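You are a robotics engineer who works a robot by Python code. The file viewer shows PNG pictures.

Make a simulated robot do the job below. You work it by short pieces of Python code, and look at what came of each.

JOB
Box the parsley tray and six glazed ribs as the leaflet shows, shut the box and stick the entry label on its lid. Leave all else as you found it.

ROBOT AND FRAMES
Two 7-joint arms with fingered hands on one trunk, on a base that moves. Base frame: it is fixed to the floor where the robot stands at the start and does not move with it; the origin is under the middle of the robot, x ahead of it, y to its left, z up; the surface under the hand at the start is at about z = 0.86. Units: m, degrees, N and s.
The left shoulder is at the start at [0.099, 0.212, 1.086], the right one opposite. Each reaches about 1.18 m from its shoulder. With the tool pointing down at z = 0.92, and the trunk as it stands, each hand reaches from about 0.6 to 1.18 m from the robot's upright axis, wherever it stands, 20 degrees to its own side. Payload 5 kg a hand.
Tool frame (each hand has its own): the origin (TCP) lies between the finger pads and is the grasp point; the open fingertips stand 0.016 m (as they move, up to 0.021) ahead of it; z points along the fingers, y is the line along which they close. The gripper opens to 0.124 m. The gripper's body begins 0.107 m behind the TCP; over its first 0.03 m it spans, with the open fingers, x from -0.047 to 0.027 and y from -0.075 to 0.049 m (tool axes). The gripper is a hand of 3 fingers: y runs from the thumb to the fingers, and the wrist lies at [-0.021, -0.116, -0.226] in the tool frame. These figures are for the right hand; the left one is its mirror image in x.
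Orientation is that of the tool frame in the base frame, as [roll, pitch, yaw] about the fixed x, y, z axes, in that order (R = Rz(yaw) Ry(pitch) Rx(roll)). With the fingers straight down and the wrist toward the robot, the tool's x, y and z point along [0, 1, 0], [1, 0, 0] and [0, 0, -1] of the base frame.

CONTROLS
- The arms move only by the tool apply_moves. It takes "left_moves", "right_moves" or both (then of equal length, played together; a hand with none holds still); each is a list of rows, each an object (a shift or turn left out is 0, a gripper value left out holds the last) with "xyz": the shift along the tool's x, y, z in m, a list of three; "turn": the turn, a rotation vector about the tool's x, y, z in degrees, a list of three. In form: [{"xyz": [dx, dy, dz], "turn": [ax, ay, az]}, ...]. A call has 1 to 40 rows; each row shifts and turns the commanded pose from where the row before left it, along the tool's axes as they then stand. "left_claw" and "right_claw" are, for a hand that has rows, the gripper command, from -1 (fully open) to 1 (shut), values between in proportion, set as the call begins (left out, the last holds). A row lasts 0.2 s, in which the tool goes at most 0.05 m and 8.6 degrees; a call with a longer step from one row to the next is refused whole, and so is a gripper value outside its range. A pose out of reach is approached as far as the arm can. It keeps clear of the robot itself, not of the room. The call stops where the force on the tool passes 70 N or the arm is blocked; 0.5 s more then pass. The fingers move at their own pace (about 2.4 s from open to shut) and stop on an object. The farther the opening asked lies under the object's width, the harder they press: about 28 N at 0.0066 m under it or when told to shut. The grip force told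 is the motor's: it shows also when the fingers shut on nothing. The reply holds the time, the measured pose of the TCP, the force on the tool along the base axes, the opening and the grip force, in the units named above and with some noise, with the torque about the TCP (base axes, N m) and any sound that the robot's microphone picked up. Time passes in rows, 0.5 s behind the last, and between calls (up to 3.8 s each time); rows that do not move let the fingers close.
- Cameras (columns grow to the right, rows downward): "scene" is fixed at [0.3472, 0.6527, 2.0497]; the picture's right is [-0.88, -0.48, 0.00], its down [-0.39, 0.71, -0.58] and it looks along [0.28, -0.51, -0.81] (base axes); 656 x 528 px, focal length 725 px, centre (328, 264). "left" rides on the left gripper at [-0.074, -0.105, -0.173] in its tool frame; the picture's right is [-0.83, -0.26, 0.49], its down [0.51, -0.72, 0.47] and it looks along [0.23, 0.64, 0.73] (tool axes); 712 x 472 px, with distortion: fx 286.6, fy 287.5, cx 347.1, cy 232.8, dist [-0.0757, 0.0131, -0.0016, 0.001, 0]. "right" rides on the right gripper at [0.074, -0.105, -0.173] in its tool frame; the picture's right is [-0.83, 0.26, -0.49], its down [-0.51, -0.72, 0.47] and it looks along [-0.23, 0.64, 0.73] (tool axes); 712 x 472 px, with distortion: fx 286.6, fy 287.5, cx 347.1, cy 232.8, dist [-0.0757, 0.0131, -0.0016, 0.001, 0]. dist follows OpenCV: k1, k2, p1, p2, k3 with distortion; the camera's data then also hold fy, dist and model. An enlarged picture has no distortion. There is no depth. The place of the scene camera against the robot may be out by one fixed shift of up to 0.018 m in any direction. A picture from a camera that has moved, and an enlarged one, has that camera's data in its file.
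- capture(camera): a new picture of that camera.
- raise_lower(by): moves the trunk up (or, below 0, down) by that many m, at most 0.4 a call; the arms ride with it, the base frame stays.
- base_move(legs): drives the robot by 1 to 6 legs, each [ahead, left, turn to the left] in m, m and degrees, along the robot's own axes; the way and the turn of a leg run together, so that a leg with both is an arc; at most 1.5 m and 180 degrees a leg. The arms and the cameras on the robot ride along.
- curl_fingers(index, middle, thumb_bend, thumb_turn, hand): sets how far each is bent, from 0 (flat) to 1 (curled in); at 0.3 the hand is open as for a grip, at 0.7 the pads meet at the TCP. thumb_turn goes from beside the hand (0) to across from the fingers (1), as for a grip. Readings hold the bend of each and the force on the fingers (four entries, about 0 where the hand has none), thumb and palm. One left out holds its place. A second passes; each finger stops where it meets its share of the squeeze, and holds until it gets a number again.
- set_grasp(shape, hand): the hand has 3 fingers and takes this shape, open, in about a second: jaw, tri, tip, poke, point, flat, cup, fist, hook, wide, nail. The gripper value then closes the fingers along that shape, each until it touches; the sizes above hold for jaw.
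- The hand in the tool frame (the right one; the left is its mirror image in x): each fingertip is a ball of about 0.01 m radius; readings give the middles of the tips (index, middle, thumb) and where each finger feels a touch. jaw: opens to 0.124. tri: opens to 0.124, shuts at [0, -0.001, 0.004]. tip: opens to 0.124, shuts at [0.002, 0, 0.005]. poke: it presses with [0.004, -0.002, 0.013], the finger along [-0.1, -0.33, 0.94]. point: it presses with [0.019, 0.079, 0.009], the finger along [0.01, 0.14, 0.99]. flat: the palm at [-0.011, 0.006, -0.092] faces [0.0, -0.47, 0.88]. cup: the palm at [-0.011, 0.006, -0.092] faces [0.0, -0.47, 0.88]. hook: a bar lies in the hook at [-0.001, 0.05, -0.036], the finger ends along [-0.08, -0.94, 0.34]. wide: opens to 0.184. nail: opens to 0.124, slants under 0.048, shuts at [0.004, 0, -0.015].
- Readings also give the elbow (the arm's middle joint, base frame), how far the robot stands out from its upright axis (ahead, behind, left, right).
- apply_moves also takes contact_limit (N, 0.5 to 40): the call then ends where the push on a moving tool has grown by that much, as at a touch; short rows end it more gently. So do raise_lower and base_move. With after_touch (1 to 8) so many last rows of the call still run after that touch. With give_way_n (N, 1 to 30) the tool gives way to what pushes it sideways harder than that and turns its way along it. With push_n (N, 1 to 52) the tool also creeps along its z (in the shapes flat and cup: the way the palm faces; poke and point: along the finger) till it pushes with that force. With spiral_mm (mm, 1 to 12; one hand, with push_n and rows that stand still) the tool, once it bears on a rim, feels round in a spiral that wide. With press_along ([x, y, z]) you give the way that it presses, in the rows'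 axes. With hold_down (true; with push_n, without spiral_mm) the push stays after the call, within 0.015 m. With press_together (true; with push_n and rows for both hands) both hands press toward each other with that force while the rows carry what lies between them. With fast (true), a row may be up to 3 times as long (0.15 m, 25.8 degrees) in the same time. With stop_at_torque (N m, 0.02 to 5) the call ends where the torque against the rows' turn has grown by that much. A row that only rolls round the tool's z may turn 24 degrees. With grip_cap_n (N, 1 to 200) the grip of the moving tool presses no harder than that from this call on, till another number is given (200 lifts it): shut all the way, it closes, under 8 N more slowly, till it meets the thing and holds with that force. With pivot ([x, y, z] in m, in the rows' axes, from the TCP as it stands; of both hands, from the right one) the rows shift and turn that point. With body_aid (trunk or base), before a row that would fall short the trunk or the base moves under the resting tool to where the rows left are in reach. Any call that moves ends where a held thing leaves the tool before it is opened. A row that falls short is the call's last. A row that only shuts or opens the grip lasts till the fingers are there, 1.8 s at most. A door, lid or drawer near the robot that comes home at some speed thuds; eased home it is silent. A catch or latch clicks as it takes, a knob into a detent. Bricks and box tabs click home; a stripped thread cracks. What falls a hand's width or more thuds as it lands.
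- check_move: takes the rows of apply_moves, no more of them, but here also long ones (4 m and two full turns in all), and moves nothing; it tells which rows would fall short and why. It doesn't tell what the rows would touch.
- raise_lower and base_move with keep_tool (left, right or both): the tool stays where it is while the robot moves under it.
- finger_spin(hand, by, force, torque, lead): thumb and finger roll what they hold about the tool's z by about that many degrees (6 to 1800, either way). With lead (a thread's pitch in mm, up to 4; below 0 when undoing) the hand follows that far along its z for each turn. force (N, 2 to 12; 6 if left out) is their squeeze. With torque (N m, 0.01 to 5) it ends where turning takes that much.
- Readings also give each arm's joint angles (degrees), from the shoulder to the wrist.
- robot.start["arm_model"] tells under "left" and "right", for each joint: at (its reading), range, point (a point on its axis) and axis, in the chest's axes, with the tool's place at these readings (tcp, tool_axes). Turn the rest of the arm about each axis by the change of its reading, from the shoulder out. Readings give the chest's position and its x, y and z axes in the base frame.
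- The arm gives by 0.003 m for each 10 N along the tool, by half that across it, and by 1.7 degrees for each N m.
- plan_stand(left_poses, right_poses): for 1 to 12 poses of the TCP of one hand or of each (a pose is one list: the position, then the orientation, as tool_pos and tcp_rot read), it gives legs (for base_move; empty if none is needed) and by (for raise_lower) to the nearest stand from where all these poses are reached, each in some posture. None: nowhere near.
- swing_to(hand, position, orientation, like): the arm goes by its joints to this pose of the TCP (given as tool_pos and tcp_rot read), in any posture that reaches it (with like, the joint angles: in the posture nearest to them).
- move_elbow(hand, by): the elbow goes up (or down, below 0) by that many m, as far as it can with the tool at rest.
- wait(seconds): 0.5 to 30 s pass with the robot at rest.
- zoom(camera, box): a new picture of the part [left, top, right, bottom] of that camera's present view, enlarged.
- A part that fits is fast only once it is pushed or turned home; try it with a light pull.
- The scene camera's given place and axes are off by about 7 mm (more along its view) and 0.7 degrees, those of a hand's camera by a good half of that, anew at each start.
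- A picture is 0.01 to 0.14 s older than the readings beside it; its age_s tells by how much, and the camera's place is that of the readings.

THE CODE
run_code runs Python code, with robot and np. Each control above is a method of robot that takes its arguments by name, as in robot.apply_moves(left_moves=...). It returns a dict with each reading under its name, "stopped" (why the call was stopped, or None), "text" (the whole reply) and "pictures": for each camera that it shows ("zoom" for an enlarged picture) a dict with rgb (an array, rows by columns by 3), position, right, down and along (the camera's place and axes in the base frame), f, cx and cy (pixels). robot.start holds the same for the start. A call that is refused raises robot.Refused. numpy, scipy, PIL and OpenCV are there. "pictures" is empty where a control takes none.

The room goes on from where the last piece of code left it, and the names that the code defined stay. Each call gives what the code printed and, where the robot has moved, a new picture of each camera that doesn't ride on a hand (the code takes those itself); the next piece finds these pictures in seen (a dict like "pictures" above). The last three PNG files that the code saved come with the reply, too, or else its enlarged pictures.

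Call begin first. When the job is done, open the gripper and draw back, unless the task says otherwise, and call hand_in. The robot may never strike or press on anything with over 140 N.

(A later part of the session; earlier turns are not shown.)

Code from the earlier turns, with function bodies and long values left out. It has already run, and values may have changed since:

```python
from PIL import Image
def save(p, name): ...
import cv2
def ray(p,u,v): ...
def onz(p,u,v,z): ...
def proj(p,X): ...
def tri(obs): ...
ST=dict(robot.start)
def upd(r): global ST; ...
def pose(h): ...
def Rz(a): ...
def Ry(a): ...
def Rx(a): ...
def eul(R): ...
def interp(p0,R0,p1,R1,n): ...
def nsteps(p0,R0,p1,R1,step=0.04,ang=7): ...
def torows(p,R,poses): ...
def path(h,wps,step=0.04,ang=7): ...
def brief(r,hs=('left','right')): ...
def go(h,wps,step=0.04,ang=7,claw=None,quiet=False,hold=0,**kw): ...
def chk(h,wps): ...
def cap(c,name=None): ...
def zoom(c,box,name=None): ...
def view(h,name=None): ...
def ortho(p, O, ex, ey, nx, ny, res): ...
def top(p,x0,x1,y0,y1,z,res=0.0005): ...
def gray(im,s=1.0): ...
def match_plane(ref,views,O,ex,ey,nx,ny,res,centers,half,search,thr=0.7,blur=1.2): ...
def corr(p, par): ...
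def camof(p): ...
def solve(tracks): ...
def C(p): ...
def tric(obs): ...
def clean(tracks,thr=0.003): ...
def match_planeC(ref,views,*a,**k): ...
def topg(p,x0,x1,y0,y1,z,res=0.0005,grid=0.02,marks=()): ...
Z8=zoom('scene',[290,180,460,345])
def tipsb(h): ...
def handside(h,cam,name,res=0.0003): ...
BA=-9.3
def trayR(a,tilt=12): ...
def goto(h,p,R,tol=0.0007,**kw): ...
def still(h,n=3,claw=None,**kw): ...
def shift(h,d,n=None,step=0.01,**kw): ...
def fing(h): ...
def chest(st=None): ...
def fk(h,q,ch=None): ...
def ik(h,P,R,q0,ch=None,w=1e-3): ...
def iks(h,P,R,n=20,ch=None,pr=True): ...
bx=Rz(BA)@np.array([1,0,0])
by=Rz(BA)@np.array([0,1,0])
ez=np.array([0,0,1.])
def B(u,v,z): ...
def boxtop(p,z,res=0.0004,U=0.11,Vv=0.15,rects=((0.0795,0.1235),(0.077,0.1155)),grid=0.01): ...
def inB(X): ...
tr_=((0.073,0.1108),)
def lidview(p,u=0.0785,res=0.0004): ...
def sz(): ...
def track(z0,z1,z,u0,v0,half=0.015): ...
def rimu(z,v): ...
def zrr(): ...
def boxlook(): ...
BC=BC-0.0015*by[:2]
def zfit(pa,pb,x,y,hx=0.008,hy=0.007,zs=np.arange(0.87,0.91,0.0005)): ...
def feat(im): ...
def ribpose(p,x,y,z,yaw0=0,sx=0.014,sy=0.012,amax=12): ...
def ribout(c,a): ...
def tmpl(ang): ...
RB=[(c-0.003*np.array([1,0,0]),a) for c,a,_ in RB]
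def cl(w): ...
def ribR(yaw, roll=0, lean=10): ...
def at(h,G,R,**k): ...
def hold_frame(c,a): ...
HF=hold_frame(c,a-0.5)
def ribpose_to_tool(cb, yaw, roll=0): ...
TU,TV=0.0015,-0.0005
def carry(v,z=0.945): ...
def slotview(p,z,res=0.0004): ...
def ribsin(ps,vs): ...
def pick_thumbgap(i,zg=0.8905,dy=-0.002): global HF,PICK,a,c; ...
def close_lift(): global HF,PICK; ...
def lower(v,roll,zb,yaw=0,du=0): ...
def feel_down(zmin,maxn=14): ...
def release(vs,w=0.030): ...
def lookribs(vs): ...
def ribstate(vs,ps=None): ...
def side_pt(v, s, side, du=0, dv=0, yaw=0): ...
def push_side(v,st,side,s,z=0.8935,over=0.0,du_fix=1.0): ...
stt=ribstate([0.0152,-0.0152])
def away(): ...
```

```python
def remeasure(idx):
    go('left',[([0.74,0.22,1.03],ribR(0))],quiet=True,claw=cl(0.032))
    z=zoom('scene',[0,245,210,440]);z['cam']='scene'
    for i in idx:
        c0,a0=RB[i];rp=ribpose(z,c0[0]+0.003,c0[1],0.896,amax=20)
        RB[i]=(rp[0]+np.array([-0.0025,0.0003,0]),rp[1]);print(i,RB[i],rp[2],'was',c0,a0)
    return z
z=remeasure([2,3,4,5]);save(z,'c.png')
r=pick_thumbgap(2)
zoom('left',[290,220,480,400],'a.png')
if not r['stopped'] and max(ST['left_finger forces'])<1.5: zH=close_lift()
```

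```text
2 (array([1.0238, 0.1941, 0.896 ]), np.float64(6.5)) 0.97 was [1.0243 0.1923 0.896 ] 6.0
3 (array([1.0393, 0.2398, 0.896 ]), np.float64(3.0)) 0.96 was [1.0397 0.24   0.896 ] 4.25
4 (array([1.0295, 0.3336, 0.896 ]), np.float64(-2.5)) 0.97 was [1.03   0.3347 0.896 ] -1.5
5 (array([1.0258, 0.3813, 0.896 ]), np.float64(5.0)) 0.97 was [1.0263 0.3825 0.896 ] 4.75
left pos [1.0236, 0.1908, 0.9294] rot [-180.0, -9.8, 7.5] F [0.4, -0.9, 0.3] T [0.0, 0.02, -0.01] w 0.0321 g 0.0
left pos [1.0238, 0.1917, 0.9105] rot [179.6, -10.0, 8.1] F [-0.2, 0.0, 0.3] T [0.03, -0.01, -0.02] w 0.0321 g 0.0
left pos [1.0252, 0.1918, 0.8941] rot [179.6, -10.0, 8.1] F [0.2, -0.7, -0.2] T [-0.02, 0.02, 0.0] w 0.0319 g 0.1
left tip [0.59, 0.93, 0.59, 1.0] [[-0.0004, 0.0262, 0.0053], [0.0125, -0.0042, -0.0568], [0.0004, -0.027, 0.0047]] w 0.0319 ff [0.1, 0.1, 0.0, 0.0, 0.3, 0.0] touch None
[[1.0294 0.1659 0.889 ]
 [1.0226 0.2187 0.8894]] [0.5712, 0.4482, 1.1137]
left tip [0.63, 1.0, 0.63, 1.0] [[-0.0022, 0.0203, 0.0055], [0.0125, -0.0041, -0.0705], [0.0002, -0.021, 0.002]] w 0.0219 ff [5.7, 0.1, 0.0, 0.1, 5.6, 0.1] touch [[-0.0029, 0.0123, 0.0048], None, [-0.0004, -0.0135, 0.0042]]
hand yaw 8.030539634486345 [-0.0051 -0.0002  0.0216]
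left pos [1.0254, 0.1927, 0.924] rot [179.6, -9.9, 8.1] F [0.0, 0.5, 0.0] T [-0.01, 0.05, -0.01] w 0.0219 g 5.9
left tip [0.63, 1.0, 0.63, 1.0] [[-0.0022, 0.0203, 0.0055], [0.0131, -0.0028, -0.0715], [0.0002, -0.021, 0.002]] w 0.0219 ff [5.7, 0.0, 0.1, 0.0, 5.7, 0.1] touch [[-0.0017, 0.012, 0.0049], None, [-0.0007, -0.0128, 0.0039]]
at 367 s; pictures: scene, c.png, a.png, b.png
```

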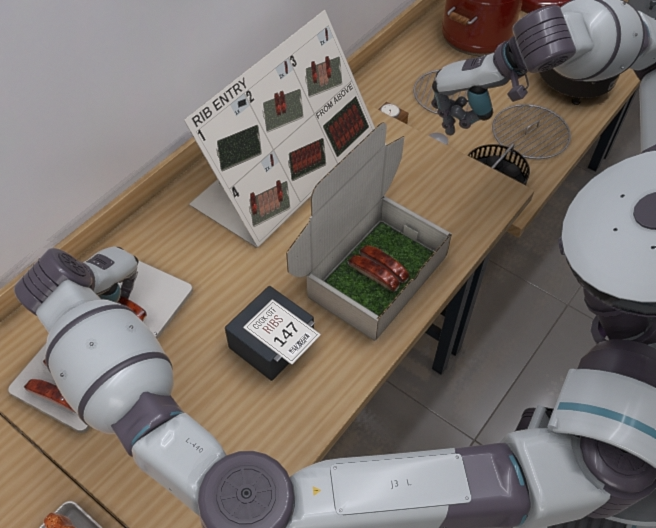

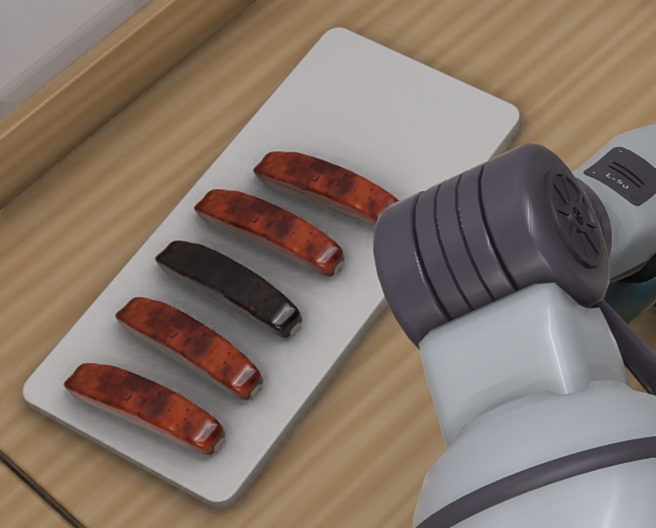

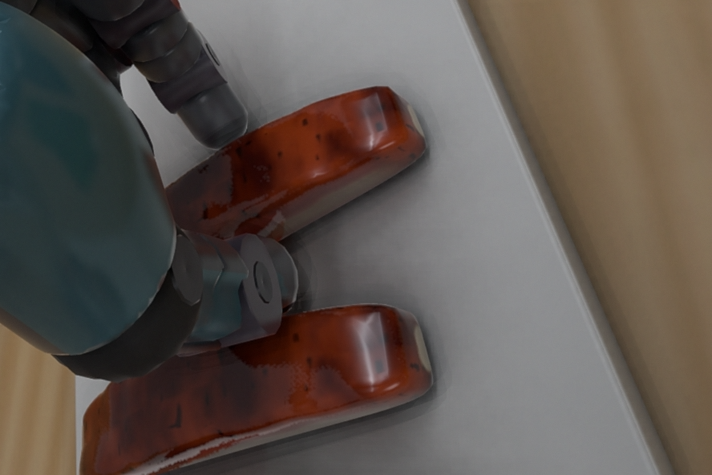

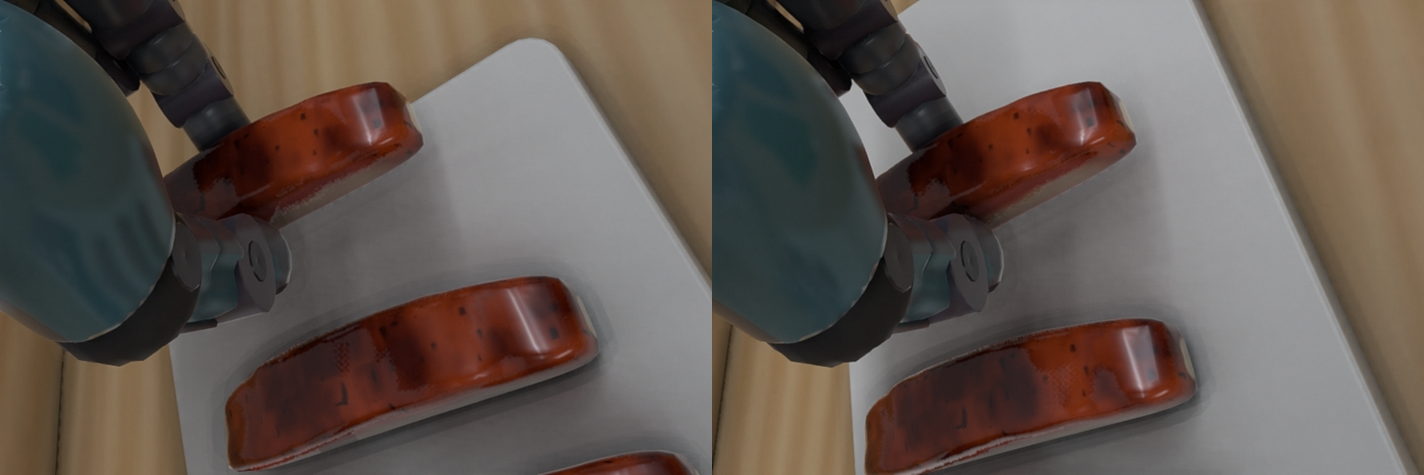

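```python
if carry(TV-0.0455): lower(-0.0455+0.002,12,0.8915,du=0.001)
```

```text
left pos [0.6416, -0.1723, 0.9672] rot [179.6, -9.7, -5.7] F [0.0, -0.9, 0.2] T [0.01, 0.01, -0.01] w 0.0219 g 6.0
[145.8, 32.7, -97.4, 122.5, 102.0, -45.9, -9.4] [0.5893, 0.3861, 1.2298]
left tip [0.63, 1.0, 0.63, 1.0] [[-0.0022, 0.0203, 0.0055], [0.0131, -0.0028, -0.0715], [0.0002, -0.021, 0.002]] w 0.0219 ff [5.7, 0.0, 0.0, 0.1, 5.6, 0.0] touch [[-0.0019, 0.0126, 0.0054], None, [-0.0009, -0.0131, 0.0041]]
left pos [0.6426, -0.1744, 0.9472] rot [-168.0, -10.2, -8.0] F [0.1, -0.2, -0.5] T [-0.03, -0.02, 0.03] w 0.0207 g 6.6
left pos [0.6439, -0.1755, 0.9164] rot [-168.2, -10.7, -7.9] F [-0.7, -0.3, 0.6] T [-0.01, 0.03, 0.01] w 0.0216 g 6.0
STOPPED: stopped in row 10 (left hand): the force on the tool changed by as much as was asked; the commanded pose now lies on the row's line, as far along as the tool got
left pos [0.6439, -0.1755, 0.9164] rot [-168.2, -10.7, -7.9] F [-0.7, -0.3, 0.6] T [-0.01, 0.03, 0.01] w 0.0216 g 6.0
STOPPED: stopped in row 10 (left hand): the force on the tool changed by as much as was asked; the commanded pose now lies on the row's line, as far along as the tool got
left tip [0.63, 1.0, 0.63, 1.0] [[-0.0022, 0.0191, 0.0055], [0.0131, -0.0028, -0.0715], [0.0001, -0.0221, 0.003]] w 0.0216 ff [6.1, 0.0, 0.1, 0.0, 6.7, 0.0] touch [[-0.0025, 0.0119, 0.0052], None, [-0.0012, -0.0155, 0.0043]]
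tips [[ 0.0046 -0.0665  0.9069]
 [ 0.0039 -0.0267  0.918 ]] rib bottom [ 0.0034 -0.0443  0.8947]
at 380 s; pictures: scene, a.png, b.png
```

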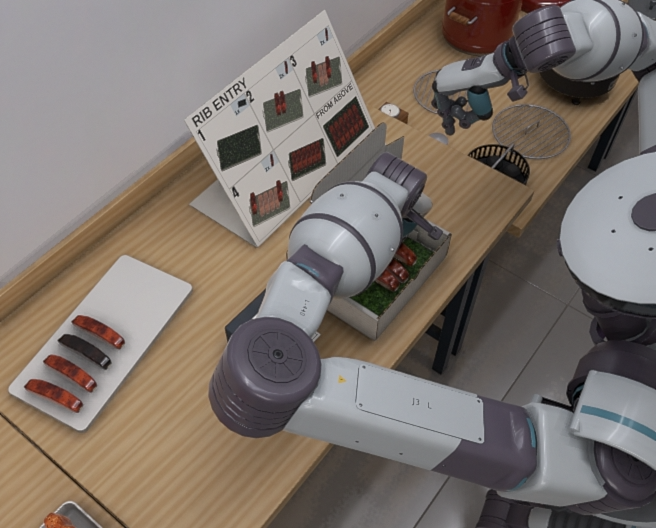

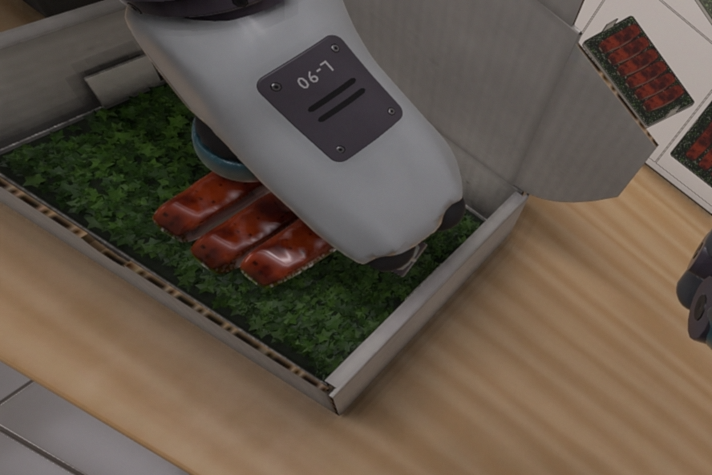

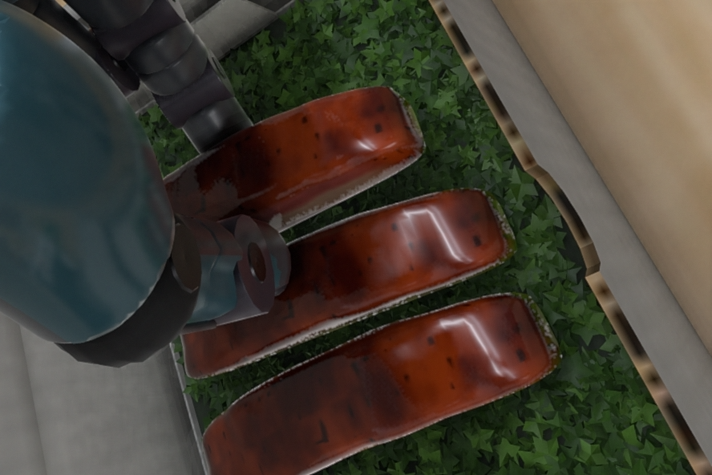

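```python
shift('left',[0,0,0.0015],hold=1);fing('left')
release([0.0152,-0.0152,-0.0455]);
```

```text
left pos [0.6434, -0.176, 0.9172] rot [-168.2, -10.6, -7.9] F [-0.5, -0.1, 0.2] T [0.04, -0.02, -0.01] w 0.0216 g 6.4
left tip [0.63, 1.0, 0.63, 1.0] [[-0.0022, 0.0191, 0.0055], [0.0131, -0.0028, -0.0715], [0.0001, -0.0221, 0.003]] w 0.0216 ff [5.9, 0.0, 0.0, 0.0, 5.8, 0.0] touch [[-0.0018, 0.012, 0.0047], None, [-0.0011, -0.0129, 0.0037]]
left tip [0.59, 0.93, 0.6, 1.0] [[-0.0007, 0.0252, 0.0052], [0.0122, -0.004, -0.0578], [-0.0005, -0.0261, 0.0037]] w 0.0297 ff [0.1, 0.1, 0.0, 0.1, 0.1, 0.0] touch None
0.0152 du 0.0 dv -0.0 yaw 2.5 (0.85) | du -1.0 dv 1.0 yaw 1.0 (0.87)
-0.0152 du -3.5 dv -1.0 yaw -2.5 (0.87) | du -4.5 dv 1.0 yaw -3.0 (0.87)
-0.0455 du -0.0 dv -3.0 yaw 0.0 (0.86) | du -1.0 dv -2.0 yaw -1.0 (0.87)
at 388 s; pictures: scene, b.png, a.png
```

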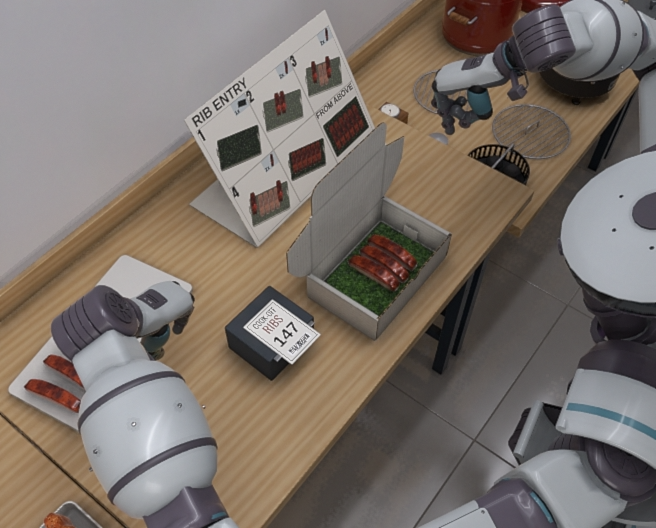

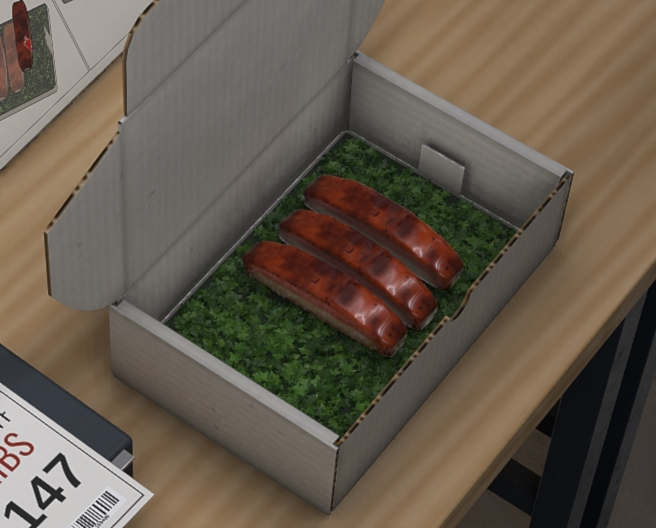

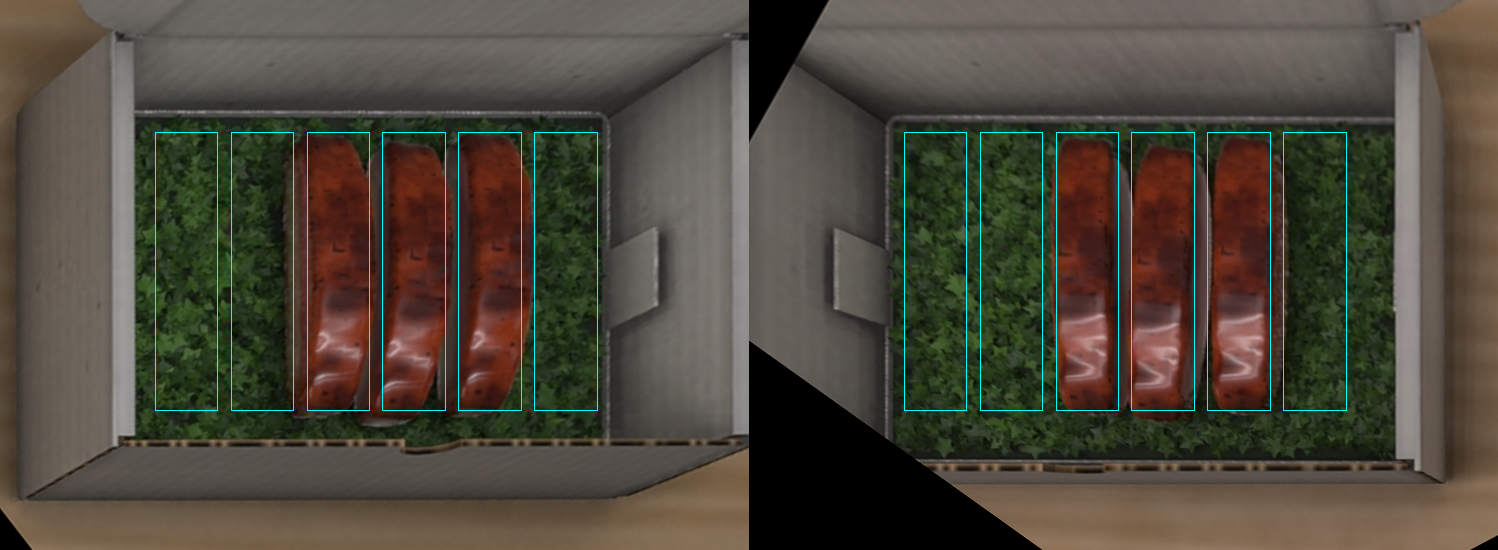

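```python
z=remeasure([3,4,5])
r=pick_thumbgap(3,dy=-0.003)
zoom('left',[290,220,480,400],'a.png')
if not r['stopped'] and max(ST['left_finger forces'])<1.5: zH=close_lift()
```

```text
3 (array([1.0393, 0.2426, 0.896 ]), np.float64(1.0)) 0.97 was [1.0393 0.2398 0.896 ] 3.0
4 (array([1.0295, 0.3334, 0.896 ]), np.float64(-2.5)) 0.97 was [1.0295 0.3336 0.896 ] -2.5
5 (array([1.0258, 0.3811, 0.896 ]), np.float64(5.0)) 0.97 was [1.0258 0.3813 0.896 ] 5.0
left pos [1.0408, 0.2371, 0.9295] rot [-179.7, -10.0, 2.4] F [-1.1, -0.5, -0.9] T [-0.01, -0.01, 0.04] w 0.0307 g 0.0
left pos [1.0385, 0.2389, 0.9104] rot [-179.9, -10.4, 2.5] F [0.0, -0.3, 0.5] T [0.03, 0.02, -0.03] w 0.031 g 0.1
left pos [1.0394, 0.239, 0.8942] rot [-179.8, -10.4, 2.5] F [0.2, 0.1, 0.0] T [0.03, -0.01, 0.0] w 0.0318 g 0.0
left tip [0.59, 0.93, 0.59, 1.0] [[-0.0014, 0.0262, 0.0053], [0.0109, -0.0039, -0.0569], [0.0001, -0.0269, 0.0033]] w 0.0318 ff [0.0, 0.0, 0.0, 0.0, 0.2, 0.1] touch None
[[1.0401 0.2128 0.8886]
 [1.0389 0.2659 0.8911]] [0.5805, 0.435, 1.1034]
left tip [0.63, 1.0, 0.63, 1.0] [[-0.0014, 0.0191, 0.0071], [0.0122, -0.0041, -0.0702], [-0.0001, -0.0219, 0.0029]] w 0.0195 ff [6.4, 0.0, 0.1, 0.0, 6.5, 0.0] touch [[-0.0026, 0.0115, 0.0044], None, [-0.0007, -0.013, 0.0042]]
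hand yaw 2.5180519322575208 [-0.0043  0.      0.0218]
left pos [1.0396, 0.2387, 0.9228] rot [-179.8, -10.4, 2.5] F [-0.2, 0.0, -0.2] T [0.01, -0.02, 0.01] w 0.0195 g 6.2
left tip [0.63, 1.0, 0.63, 1.0] [[-0.0014, 0.0191, 0.0071], [0.0113, -0.0033, -0.0712], [-0.0001, -0.0219, 0.0029]] w 0.0195 ff [6.3, 0.1, 0.0, 0.0, 6.2, 0.0] touch [[-0.0019, 0.0123, 0.0046], None, [-0.0009, -0.0127, 0.0045]]
at 402 s; pictures: scene, a.png, b.png
```

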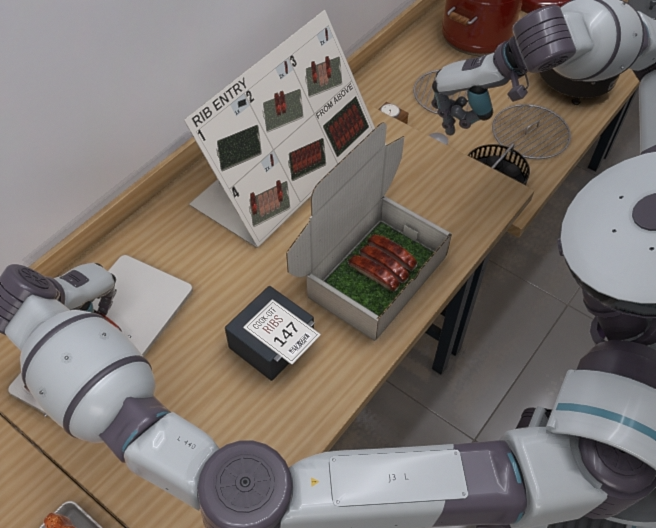

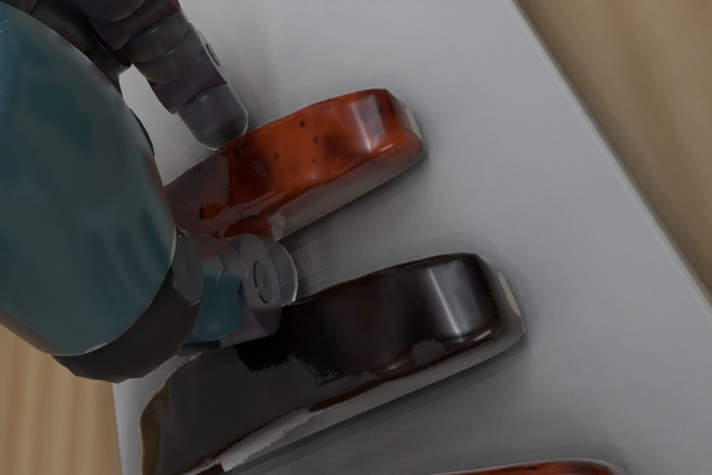

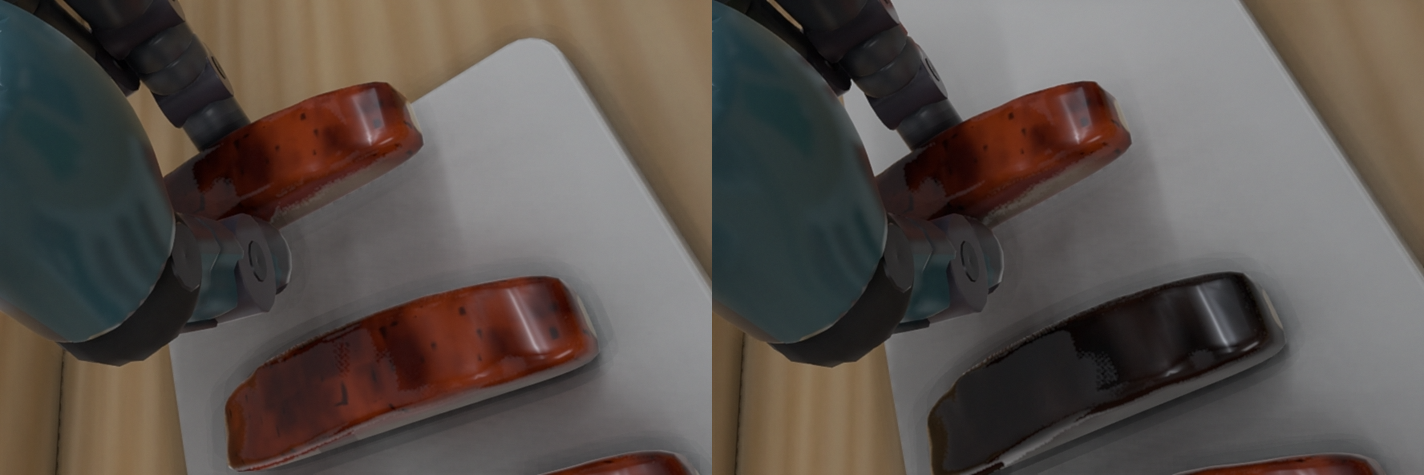

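```python
if carry(TV+0.0455): lower(0.0455-0.003,-12,0.8955,du=0.001)
```

```text
left pos [0.6575, -0.0839, 0.9671] rot [180.0, -10.4, -5.7] F [0.0, -0.2, 0.0] T [0.0, 0.01, -0.02] w 0.0194 g 5.9
[145.8, 44.0, -96.3, 125.2, 107.2, -49.8, -19.9] [0.5386, 0.466, 1.2002]
left tip [0.62, 1.0, 0.63, 1.0] [[-0.0014, 0.0191, 0.0071], [0.0113, -0.0033, -0.0712], [-0.0001, -0.0219, 0.0029]] w 0.0194 ff [6.3, 0.1, 0.1, 0.0, 6.4, 0.0] touch [[-0.0017, 0.0116, 0.0052], None, [-0.0011, -0.0132, 0.0045]]
left pos [0.6593, -0.08, 0.9452] rot [167.7, -9.8, -3.9] F [0.3, -0.3, -0.1] T [-0.04, 0.0, 0.02] w 0.0172 g 5.6
left pos [0.6568, -0.083, 0.9187] rot [168.1, -9.6, -3.8] F [0.1, -0.5, 0.9] T [-0.02, 0.01, 0.05] w 0.0172 g 6.1
STOPPED: stopped in row 9 (left hand): the force on the tool changed by as much as was asked; the commanded pose now lies on the row's line, as far along as the tool got
left pos [0.6568, -0.083, 0.9187] rot [168.1, -9.6, -3.8] F [0.1, -0.5, 0.9] T [-0.02, 0.01, 0.05] w 0.0172 g 6.1
STOPPED: stopped in row 9 (left hand): the force on the tool changed by as much as was asked; the commanded pose now lies on the row's line, as far along as the tool got
left tip [0.63, 1.0, 0.64, 1.0] [[-0.0023, 0.0186, 0.0059], [0.0113, -0.0033, -0.0712], [-0.0001, -0.0221, 0.0037]] w 0.0172 ff [7.2, 0.0, 0.0, 0.0, 6.0, 0.0] touch [[-0.0031, 0.0129, 0.0073], None, [-0.0015, -0.0142, 0.0039]]
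tips [[0.0023 0.0249 0.9164]
 [0.0017 0.0653 0.9106]] rib bottom [0.0021 0.0399 0.897 ]
at 414 s; pictures: scene, a.png, b.png
```

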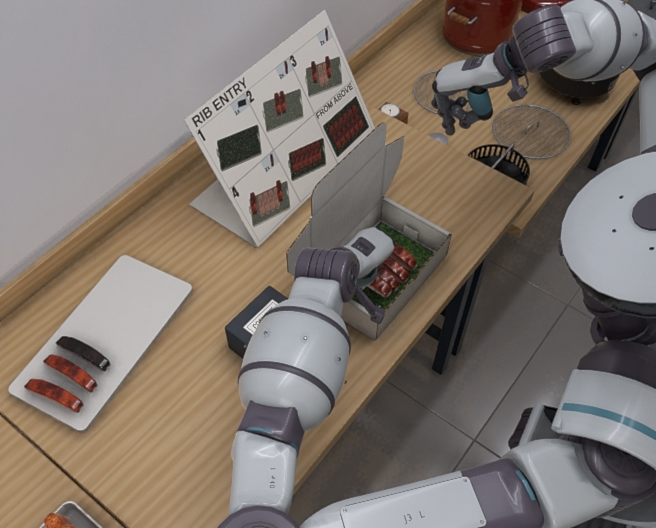

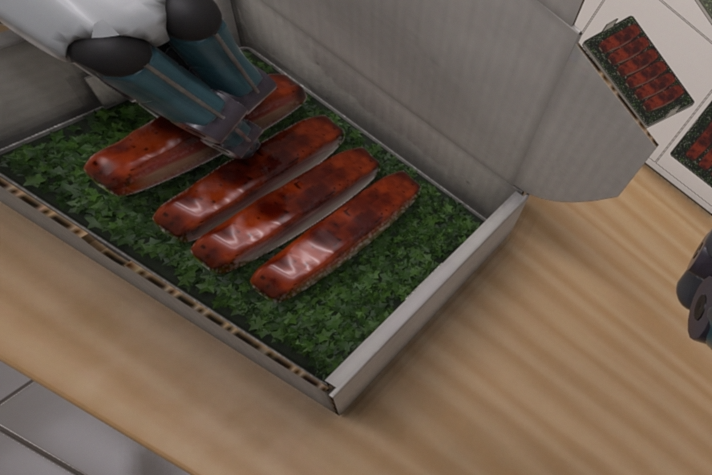

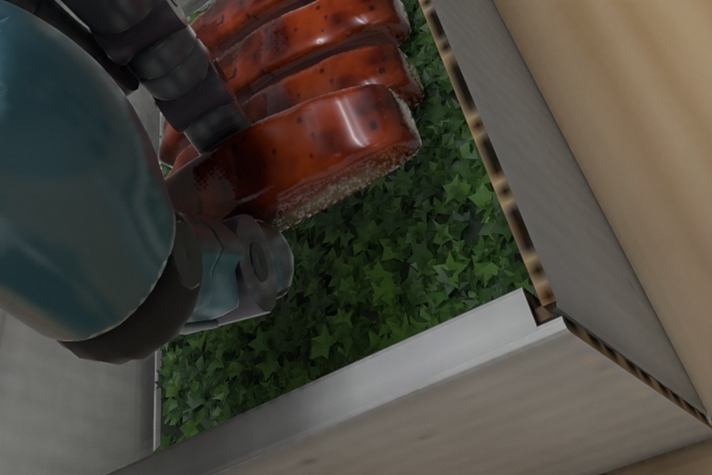

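```python
shift('left',0.0015*ez,quiet=True);shift('left',0.002*by,hold=1);fing('left');print(inB(pose('left')[0]+pose('left')[1]@HF[0]))
release([0.0455,0.0152,-0.0152,-0.0455]);
```

```text
left pos [0.6583, -0.0805, 0.9207] rot [168.1, -9.6, -3.8] F [-0.5, 0.3, -1.4] T [0.0, 0.02, -0.01] w 0.0172 g 6.3
left tip [0.63, 1.0, 0.64, 1.0] [[-0.0023, 0.0186, 0.0059], [0.0113, -0.0033, -0.0712], [-0.0001, -0.0221, 0.0037]] w 0.0172 ff [6.0, 0.0, 0.0, 0.0, 6.2, 0.1] touch [[-0.0017, 0.0109, 0.0056], None, [-0.0006, -0.0141, 0.0035]]
[0.0032 0.0426 0.899 ]
left tip [0.59, 0.93, 0.61, 1.0] [[-0.0022, 0.025, 0.0054], [0.0133, -0.0048, -0.0574], [0.0006, -0.0261, 0.0036]] w 0.0313 ff [0.0, 0.0, 0.0, 0.0, 0.0, 0.0] touch None
0.0455 du -2.0 dv 0.5 yaw -0.5 (0.88) | du -2.0 dv 3.0 yaw -0.5 (0.87)
0.0152 du 0.0 dv -0.5 yaw 2.5 (0.85) | du 0.0 dv 2.0 yaw 1.0 (0.88)
-0.0152 du -3.5 dv -1.0 yaw -2.5 (0.87) | du -3.5 dv 1.5 yaw -3.0 (0.87)
-0.0455 du -0.0 dv -3.0 yaw 0.0 (0.86) | du 0.5 dv -1.5 yaw -1.0 (0.87)
at 422 s; pictures: scene, b.png, a.png
```

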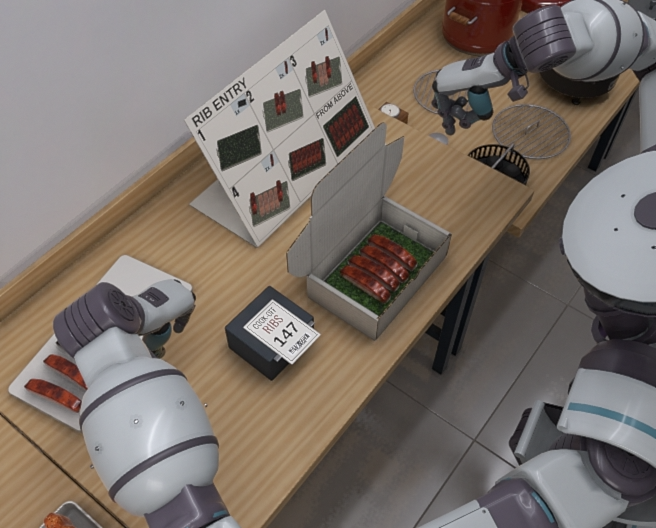

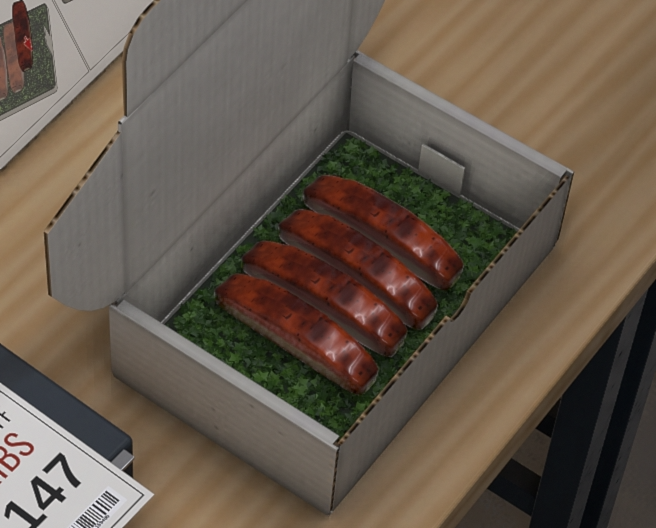

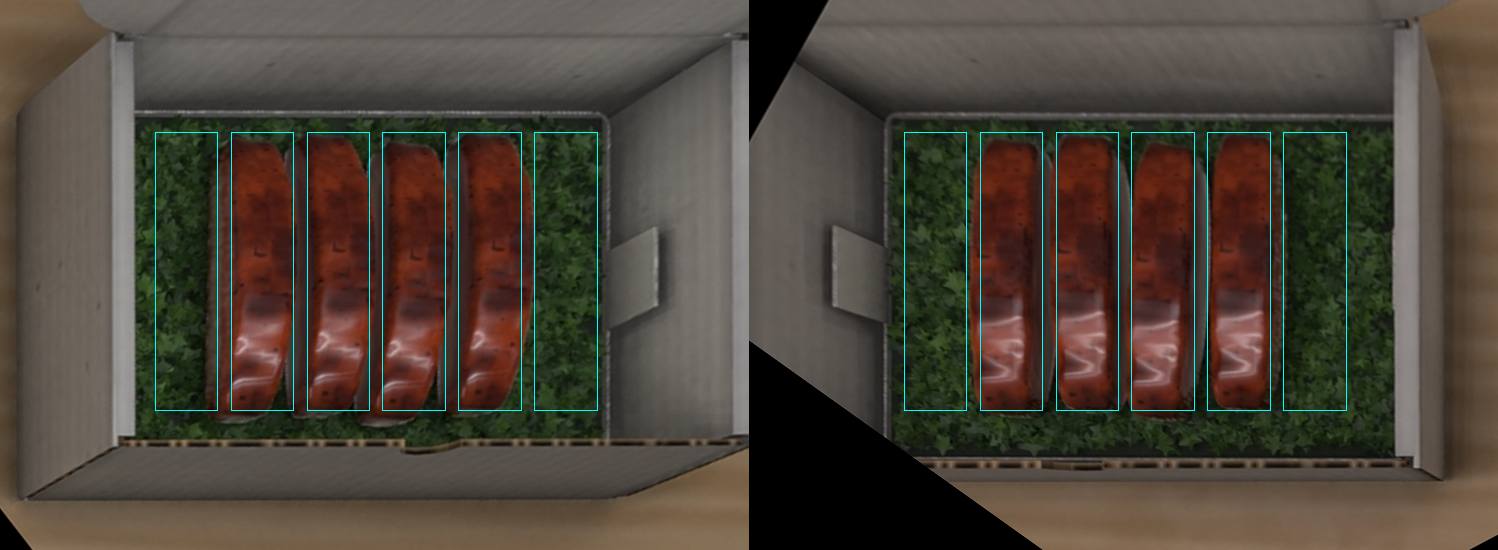

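```python
stt=ribstate([-0.0455],[sz(),zrr()])
upd(robot.set_grasp(shape='poke',hand='left'));still('left',4)
go('left',[(B(-0.02,0.27,1.0),ribR(BA)),(B(0,-0.06,0.99),ribR(BA))],quiet=True,hold=1);fing('left')
goto('left',B(0.004,-0.071,0.93),ribR(BA),step=0.015)
push_side(-0.0455,stt[-0.0455],-1,0.002,z=0.8945,over=0.0,du_fix=0)
away();lookribs([0.0455,0.0152,-0.0152,-0.0455]);
upd(robot.set_grasp(shape='tip',hand='left'))
z=remeasure([4,5]);save(z,'c.png');fing('left')
```

```text
-0.0455 du 0.3 dv -2.3 yaw -0.5 (0.86)
left poke [0.71, 0.93, 1.0, 1.0] [[-0.0045, 0.0021, 0.0049], [0.0125, -0.0029, -0.057], [-0.008, -0.0037, -0.0498]] w 0.0002 ff [0.0, 0.0, 0.1, 0.0, 0.0, 0.1] touch None
left pos [0.6387, -0.197, 0.9304] rot [179.7, -9.7, -8.7] F [0.5, -0.1, -0.1] T [0.01, -0.02, -0.03] w 0.0002 g 0.0
left pos [0.6434, -0.198, 0.907] rot [179.8, -10.2, -9.5] F [1.8, 0.4, 0.5] T [-0.02, 0.03, 0.0] w 0.0002 g 0.0
STOPPED: stopped in row 7 (left hand): the force on the tool changed by as much as was asked; the commanded pose now lies on the row's line, as far along as the tool got
left pos [0.6434, -0.198, 0.907] rot [179.8, -10.2, -9.5] F [1.8, 0.4, 0.5] T [-0.02, 0.03, 0.0] w 0.0002 g 0.0
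STOPPED: stopped in row 7 (left hand): the force on the tool changed by as much as was asked; the commanded pose now lies on the row's line, as far along as the tool got
left pos [0.643, -0.192, 0.8988] rot [-179.2, -10.0, -9.5] F [-0.4, -0.3, -0.2] T [0.02, 0.01, 0.02] w 0.0002 g 0.1
left pos [0.6439, -0.1908, 0.9008] rot [179.9, -10.0, -9.2] F [-0.1, 0.6, -0.3] T [0.03, 0.0, 0.0] w 0.0002 g 0.1
left poke [0.71, 0.93, 1.0, 1.0] [[-0.0048, 0.0011, 0.0039], [0.0127, -0.0037, -0.0565], [-0.0082, -0.0057, -0.0501]] w 0.0002 ff [0.1, 0.1, 0.1, 0.1, 0.0, 0.0] touch None
[ 0.003  -0.0651  0.8961] [ 0.0038 -0.0678]
0.0455 du -1.5 dv -4.5 yaw -0.5 (0.88) | du -1.5 dv -3.5 yaw -0.5 (0.87)
0.0152 du 0.5 dv -6.0 yaw 1.0 (0.85) | du 0.5 dv -4.5 yaw 1.0 (0.88)
-0.0152 du -3.0 dv -4.0 yaw -4.0 (0.86) | du -3.0 dv -3.0 yaw -4.0 (0.86)
-0.0455 du -0.0 dv 1.0 yaw -1.5 (0.85) | du 0.5 dv 1.5 yaw -1.5 (0.87)
4 (array([1.029 , 0.3332, 0.896 ]), np.float64(-2.5)) 0.96 was [1.0295 0.3334 0.896 ] -2.5
5 (array([1.0258, 0.3804, 0.896 ]), np.float64(5.0)) 0.97 was [1.0258 0.3811 0.896 ] 5.0
left tip [0.57, 0.93, 0.55, 1.0] [[-0.0009, 0.0289, 0.0052], [0.0128, -0.0047, -0.0566], [-0.0001, -0.0298, 0.004]] w 0.0387 ff [0.1, 0.0, 0.0, 0.0, 0.0, 0.0] touch None
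at 447 s; pictures: scene, b.png, a.png, c.png
```

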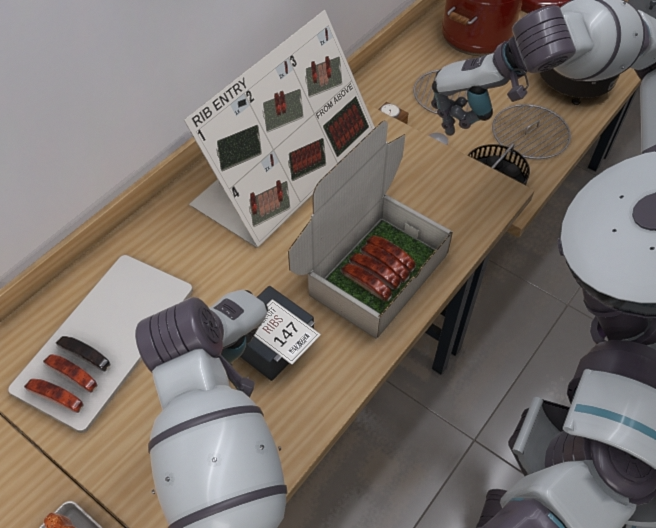

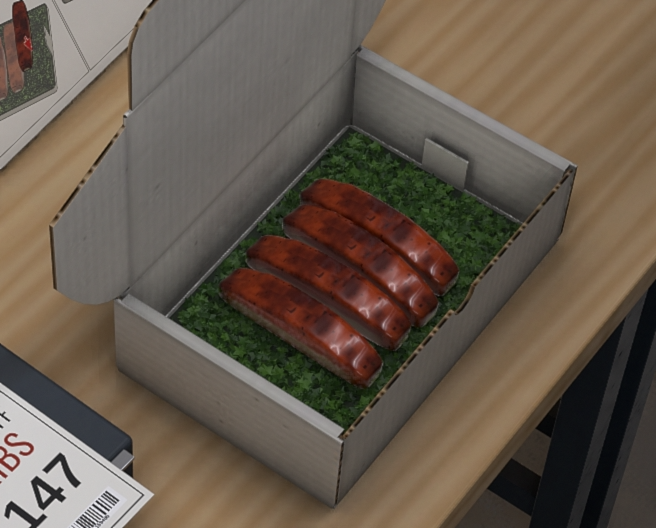

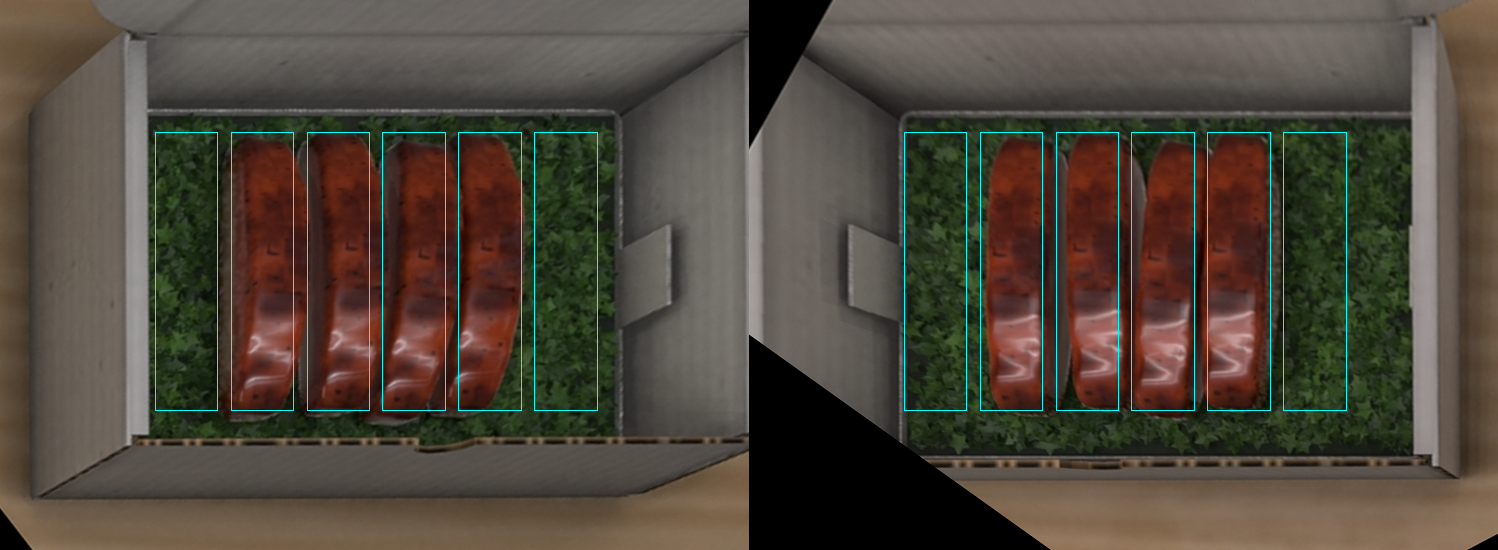

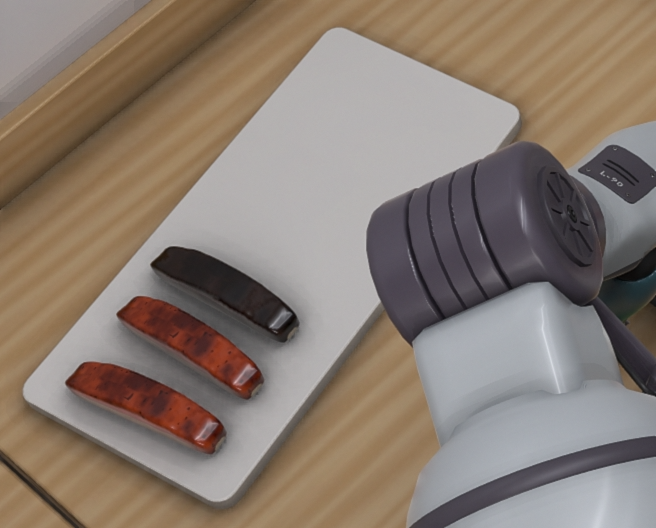

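```python
BC0=np.array([0.6475,-0.125]);BA0=-9.3
def boxpose(z=None,search=0.015):
    global BC,BA,bx,by
    z=z or sz();e1=Rz(BA0)@np.array([1,0,0]);e2=Rz(BA0)@np.array([0,1,0]);src=[];dst=[]
    for u,v in((-0.0785,0.1215),(-0.0785,-0.1215),(0.076,0.1205),(0.076,-0.12)):
        X0=np.array([*BC0,0.935])+u*e1+v*e2;X1=B(u,v,0.935);h=0.007;res=0.0002
        f=lambda p,X,h,a,b:gray(ortho(C(p),X+h*a+h*b,-b,-a,int(round(2*h/res)),int(round(2*h/res)),res),1.5)
        m=cv2.matchTemplate(f(z,X1,h+search,bx,by),f(Z8,X0,h,e1,e2),cv2.TM_CCOEFF_NORMED);_,mx,_,(i,j)=cv2.minMaxLoc(m)
        if mx>0.75: src.append([u,v]);dst.append((X1+(search-j*res)*bx+(search-i*res)*by)[:2])
        print(round(mx,2),round((search-j*res)*1000,1),round((search-i*res)*1000,1),end=' | ')
    src=np.array(src);dst=np.array(dst);s0=src-src.mean(0);d0=dst-dst.mean(0)
    th=np.arctan2((s0[:,0]*d0[:,1]-s0[:,1]*d0[:,0]).sum(),(s0*d0).sum())
    BA=np.degrees(th);bx=Rz(BA)@np.array([1,0,0]);by=Rz(BA)@np.array([0,1,0]);BC=dst.mean(0)-(Rz(BA)[:2,:2]@src.mean(0))
    print('BC',BC,'BA',BA)
boxpose()
zs,zr=lookribs([0.0455,0.0152,-0.0152,-0.0455])
Image.fromarray(np.hstack([boxtop(zs,0.878,rects=tr_),boxtop(zr,0.878,rects=tr_)])).save('b.png')
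```

```text
0.91 -0.8 -4.6 | 0.98 0.8 -4.4 | 0.97 -0.6 -3.8 | 0.95 1.0 -3.4 | BC [ 0.6467 -0.1305] BA -8.933835302649694
0.0455 du -1.0 dv -0.5 yaw -0.5 (0.88) | du -0.5 dv 0.5 yaw -0.5 (0.87)
0.0152 du 0.5 dv -1.5 yaw 1.0 (0.84) | du 1.0 dv -0.5 yaw 1.0 (0.88)
-0.0152 du -3.5 dv 0.0 yaw -5.0 (0.86) | du -3.0 dv 0.5 yaw -4.5 (0.86)
-0.0455 du -0.0 dv 5.0 yaw -1.5 (0.85) | du 0.5 dv 5.5 yaw -2.0 (0.87)
at 447 s; pictures: a.png, b.png
```

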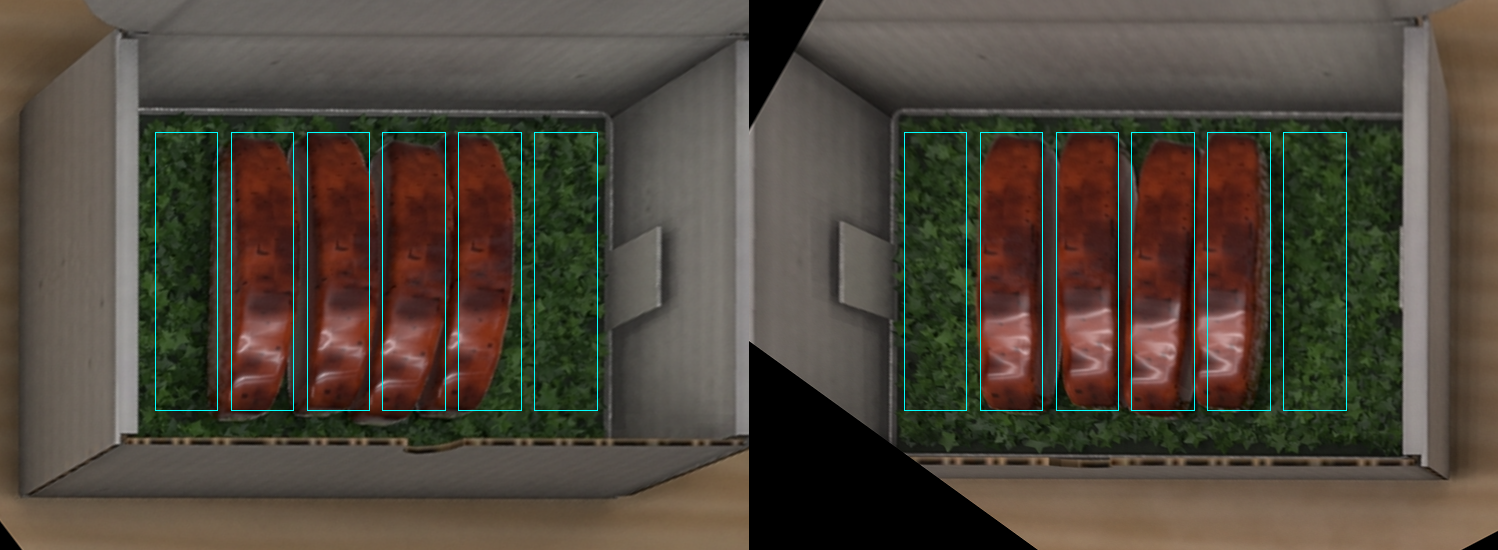

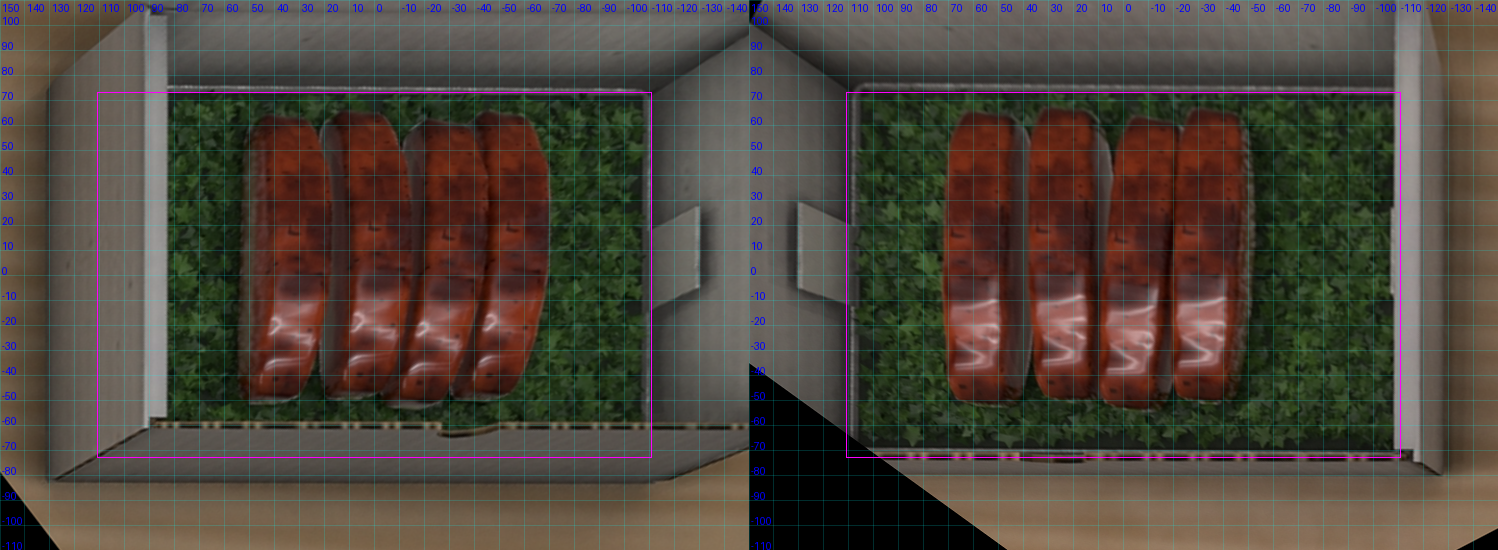

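```python
upd(robot.set_grasp(shape='poke',hand='left'));still('left',4)
Rd=ribR(BA,-28,8)
W=[(B(-0.02,0.25,1.02),ribR(BA)),(B(-0.005,-0.036,0.99),ribR(BA,-14,8)),(B(-0.003,-0.036,0.945),Rd)]
print(chk('left',W))
go('left',W,quiet=True,hold=1);fing('left')
def topdrag(u,v,d,N=1.5,roll=-28):
    Rd=ribR(BA,roll,8);tp=np.array(ST['left_fingertips'][0])
    goto('left',B(u,v,0.921)-Rd@tp,Rd,step=0.006,contact_limit=3)
    P,R=pose('left');dn=[float(x) for x in R.T@(-ez)]
    r=upd(robot.apply_moves(left_moves=[{'xyz':[0,0,0]}]*8,push_n=N,press_along=dn));fing('left');print(inB(tipsb('left')[0]))
    z0=zrr()
    n=max(2,int(np.linalg.norm(d)/0.0008));dd=(d[0]*bx+d[1]*by)/n
    r=upd(robot.apply_moves(left_moves=[{'xyz':[float(x) for x in R.T@dd]}]*n+[{'xyz':[0,0,0]}],push_n=N,press_along=dn));fing('left');print(inB(tipsb('left')[0]))
    z1=zrr();Image.fromarray(np.hstack([slotview(z0,0.899),slotview(z1,0.899)])).save('c.png')
    shift('left',0.012*ez,step=0.004,quiet=True)
topdrag(TU-0.003,TV-0.0455+0.0052+0.003,[0,-0.005])
```

```text
every row is in reach
left fingertips at the last pose, as now bent (base frame): [[0.631, -0.167, 0.94], [0.645, -0.136, 0.994], [0.624, -0.136, 0.984]]
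left poke [0.71, 0.93, 1.0, 1.0] [[-0.0047, -0.0004, 0.0041], [0.0125, -0.0053, -0.0581], [-0.0091, -0.006, -0.0494]] w 0.0 ff [0.0, 0.0, 0.0, 0.1, 0.0, 0.1] touch None
left pos [0.6451, -0.1673, 0.9252] rot [151.6, -6.9, -5.1] F [0.2, -0.1, 0.2] T [-0.02, 0.04, -0.01] w 0.0 g 0.0
left poke [0.71, 0.93, 1.0, 1.0] [[-0.0047, -0.0004, 0.0041], [0.0125, -0.0053, -0.0581], [-0.0091, -0.006, -0.0494]] w 0.0 ff [0.1, 0.0, 0.0, 0.0, 0.1, 0.0] touch None
[ 0.0006 -0.0388  0.9173]
left poke [0.71, 0.93, 1.0, 1.0] [[-0.0039, 0.0017, 0.0049], [0.0125, -0.0053, -0.0581], [-0.0095, -0.0053, -0.0497]] w 0.0 ff [1.0, 0.0, 0.0, 0.0, 0.0, 0.1] touch [[-0.0044, -0.0031, 0.0108], None, None]
[ 0.0008 -0.0451  0.9131]
at 461 s; pictures: scene, c.png
```

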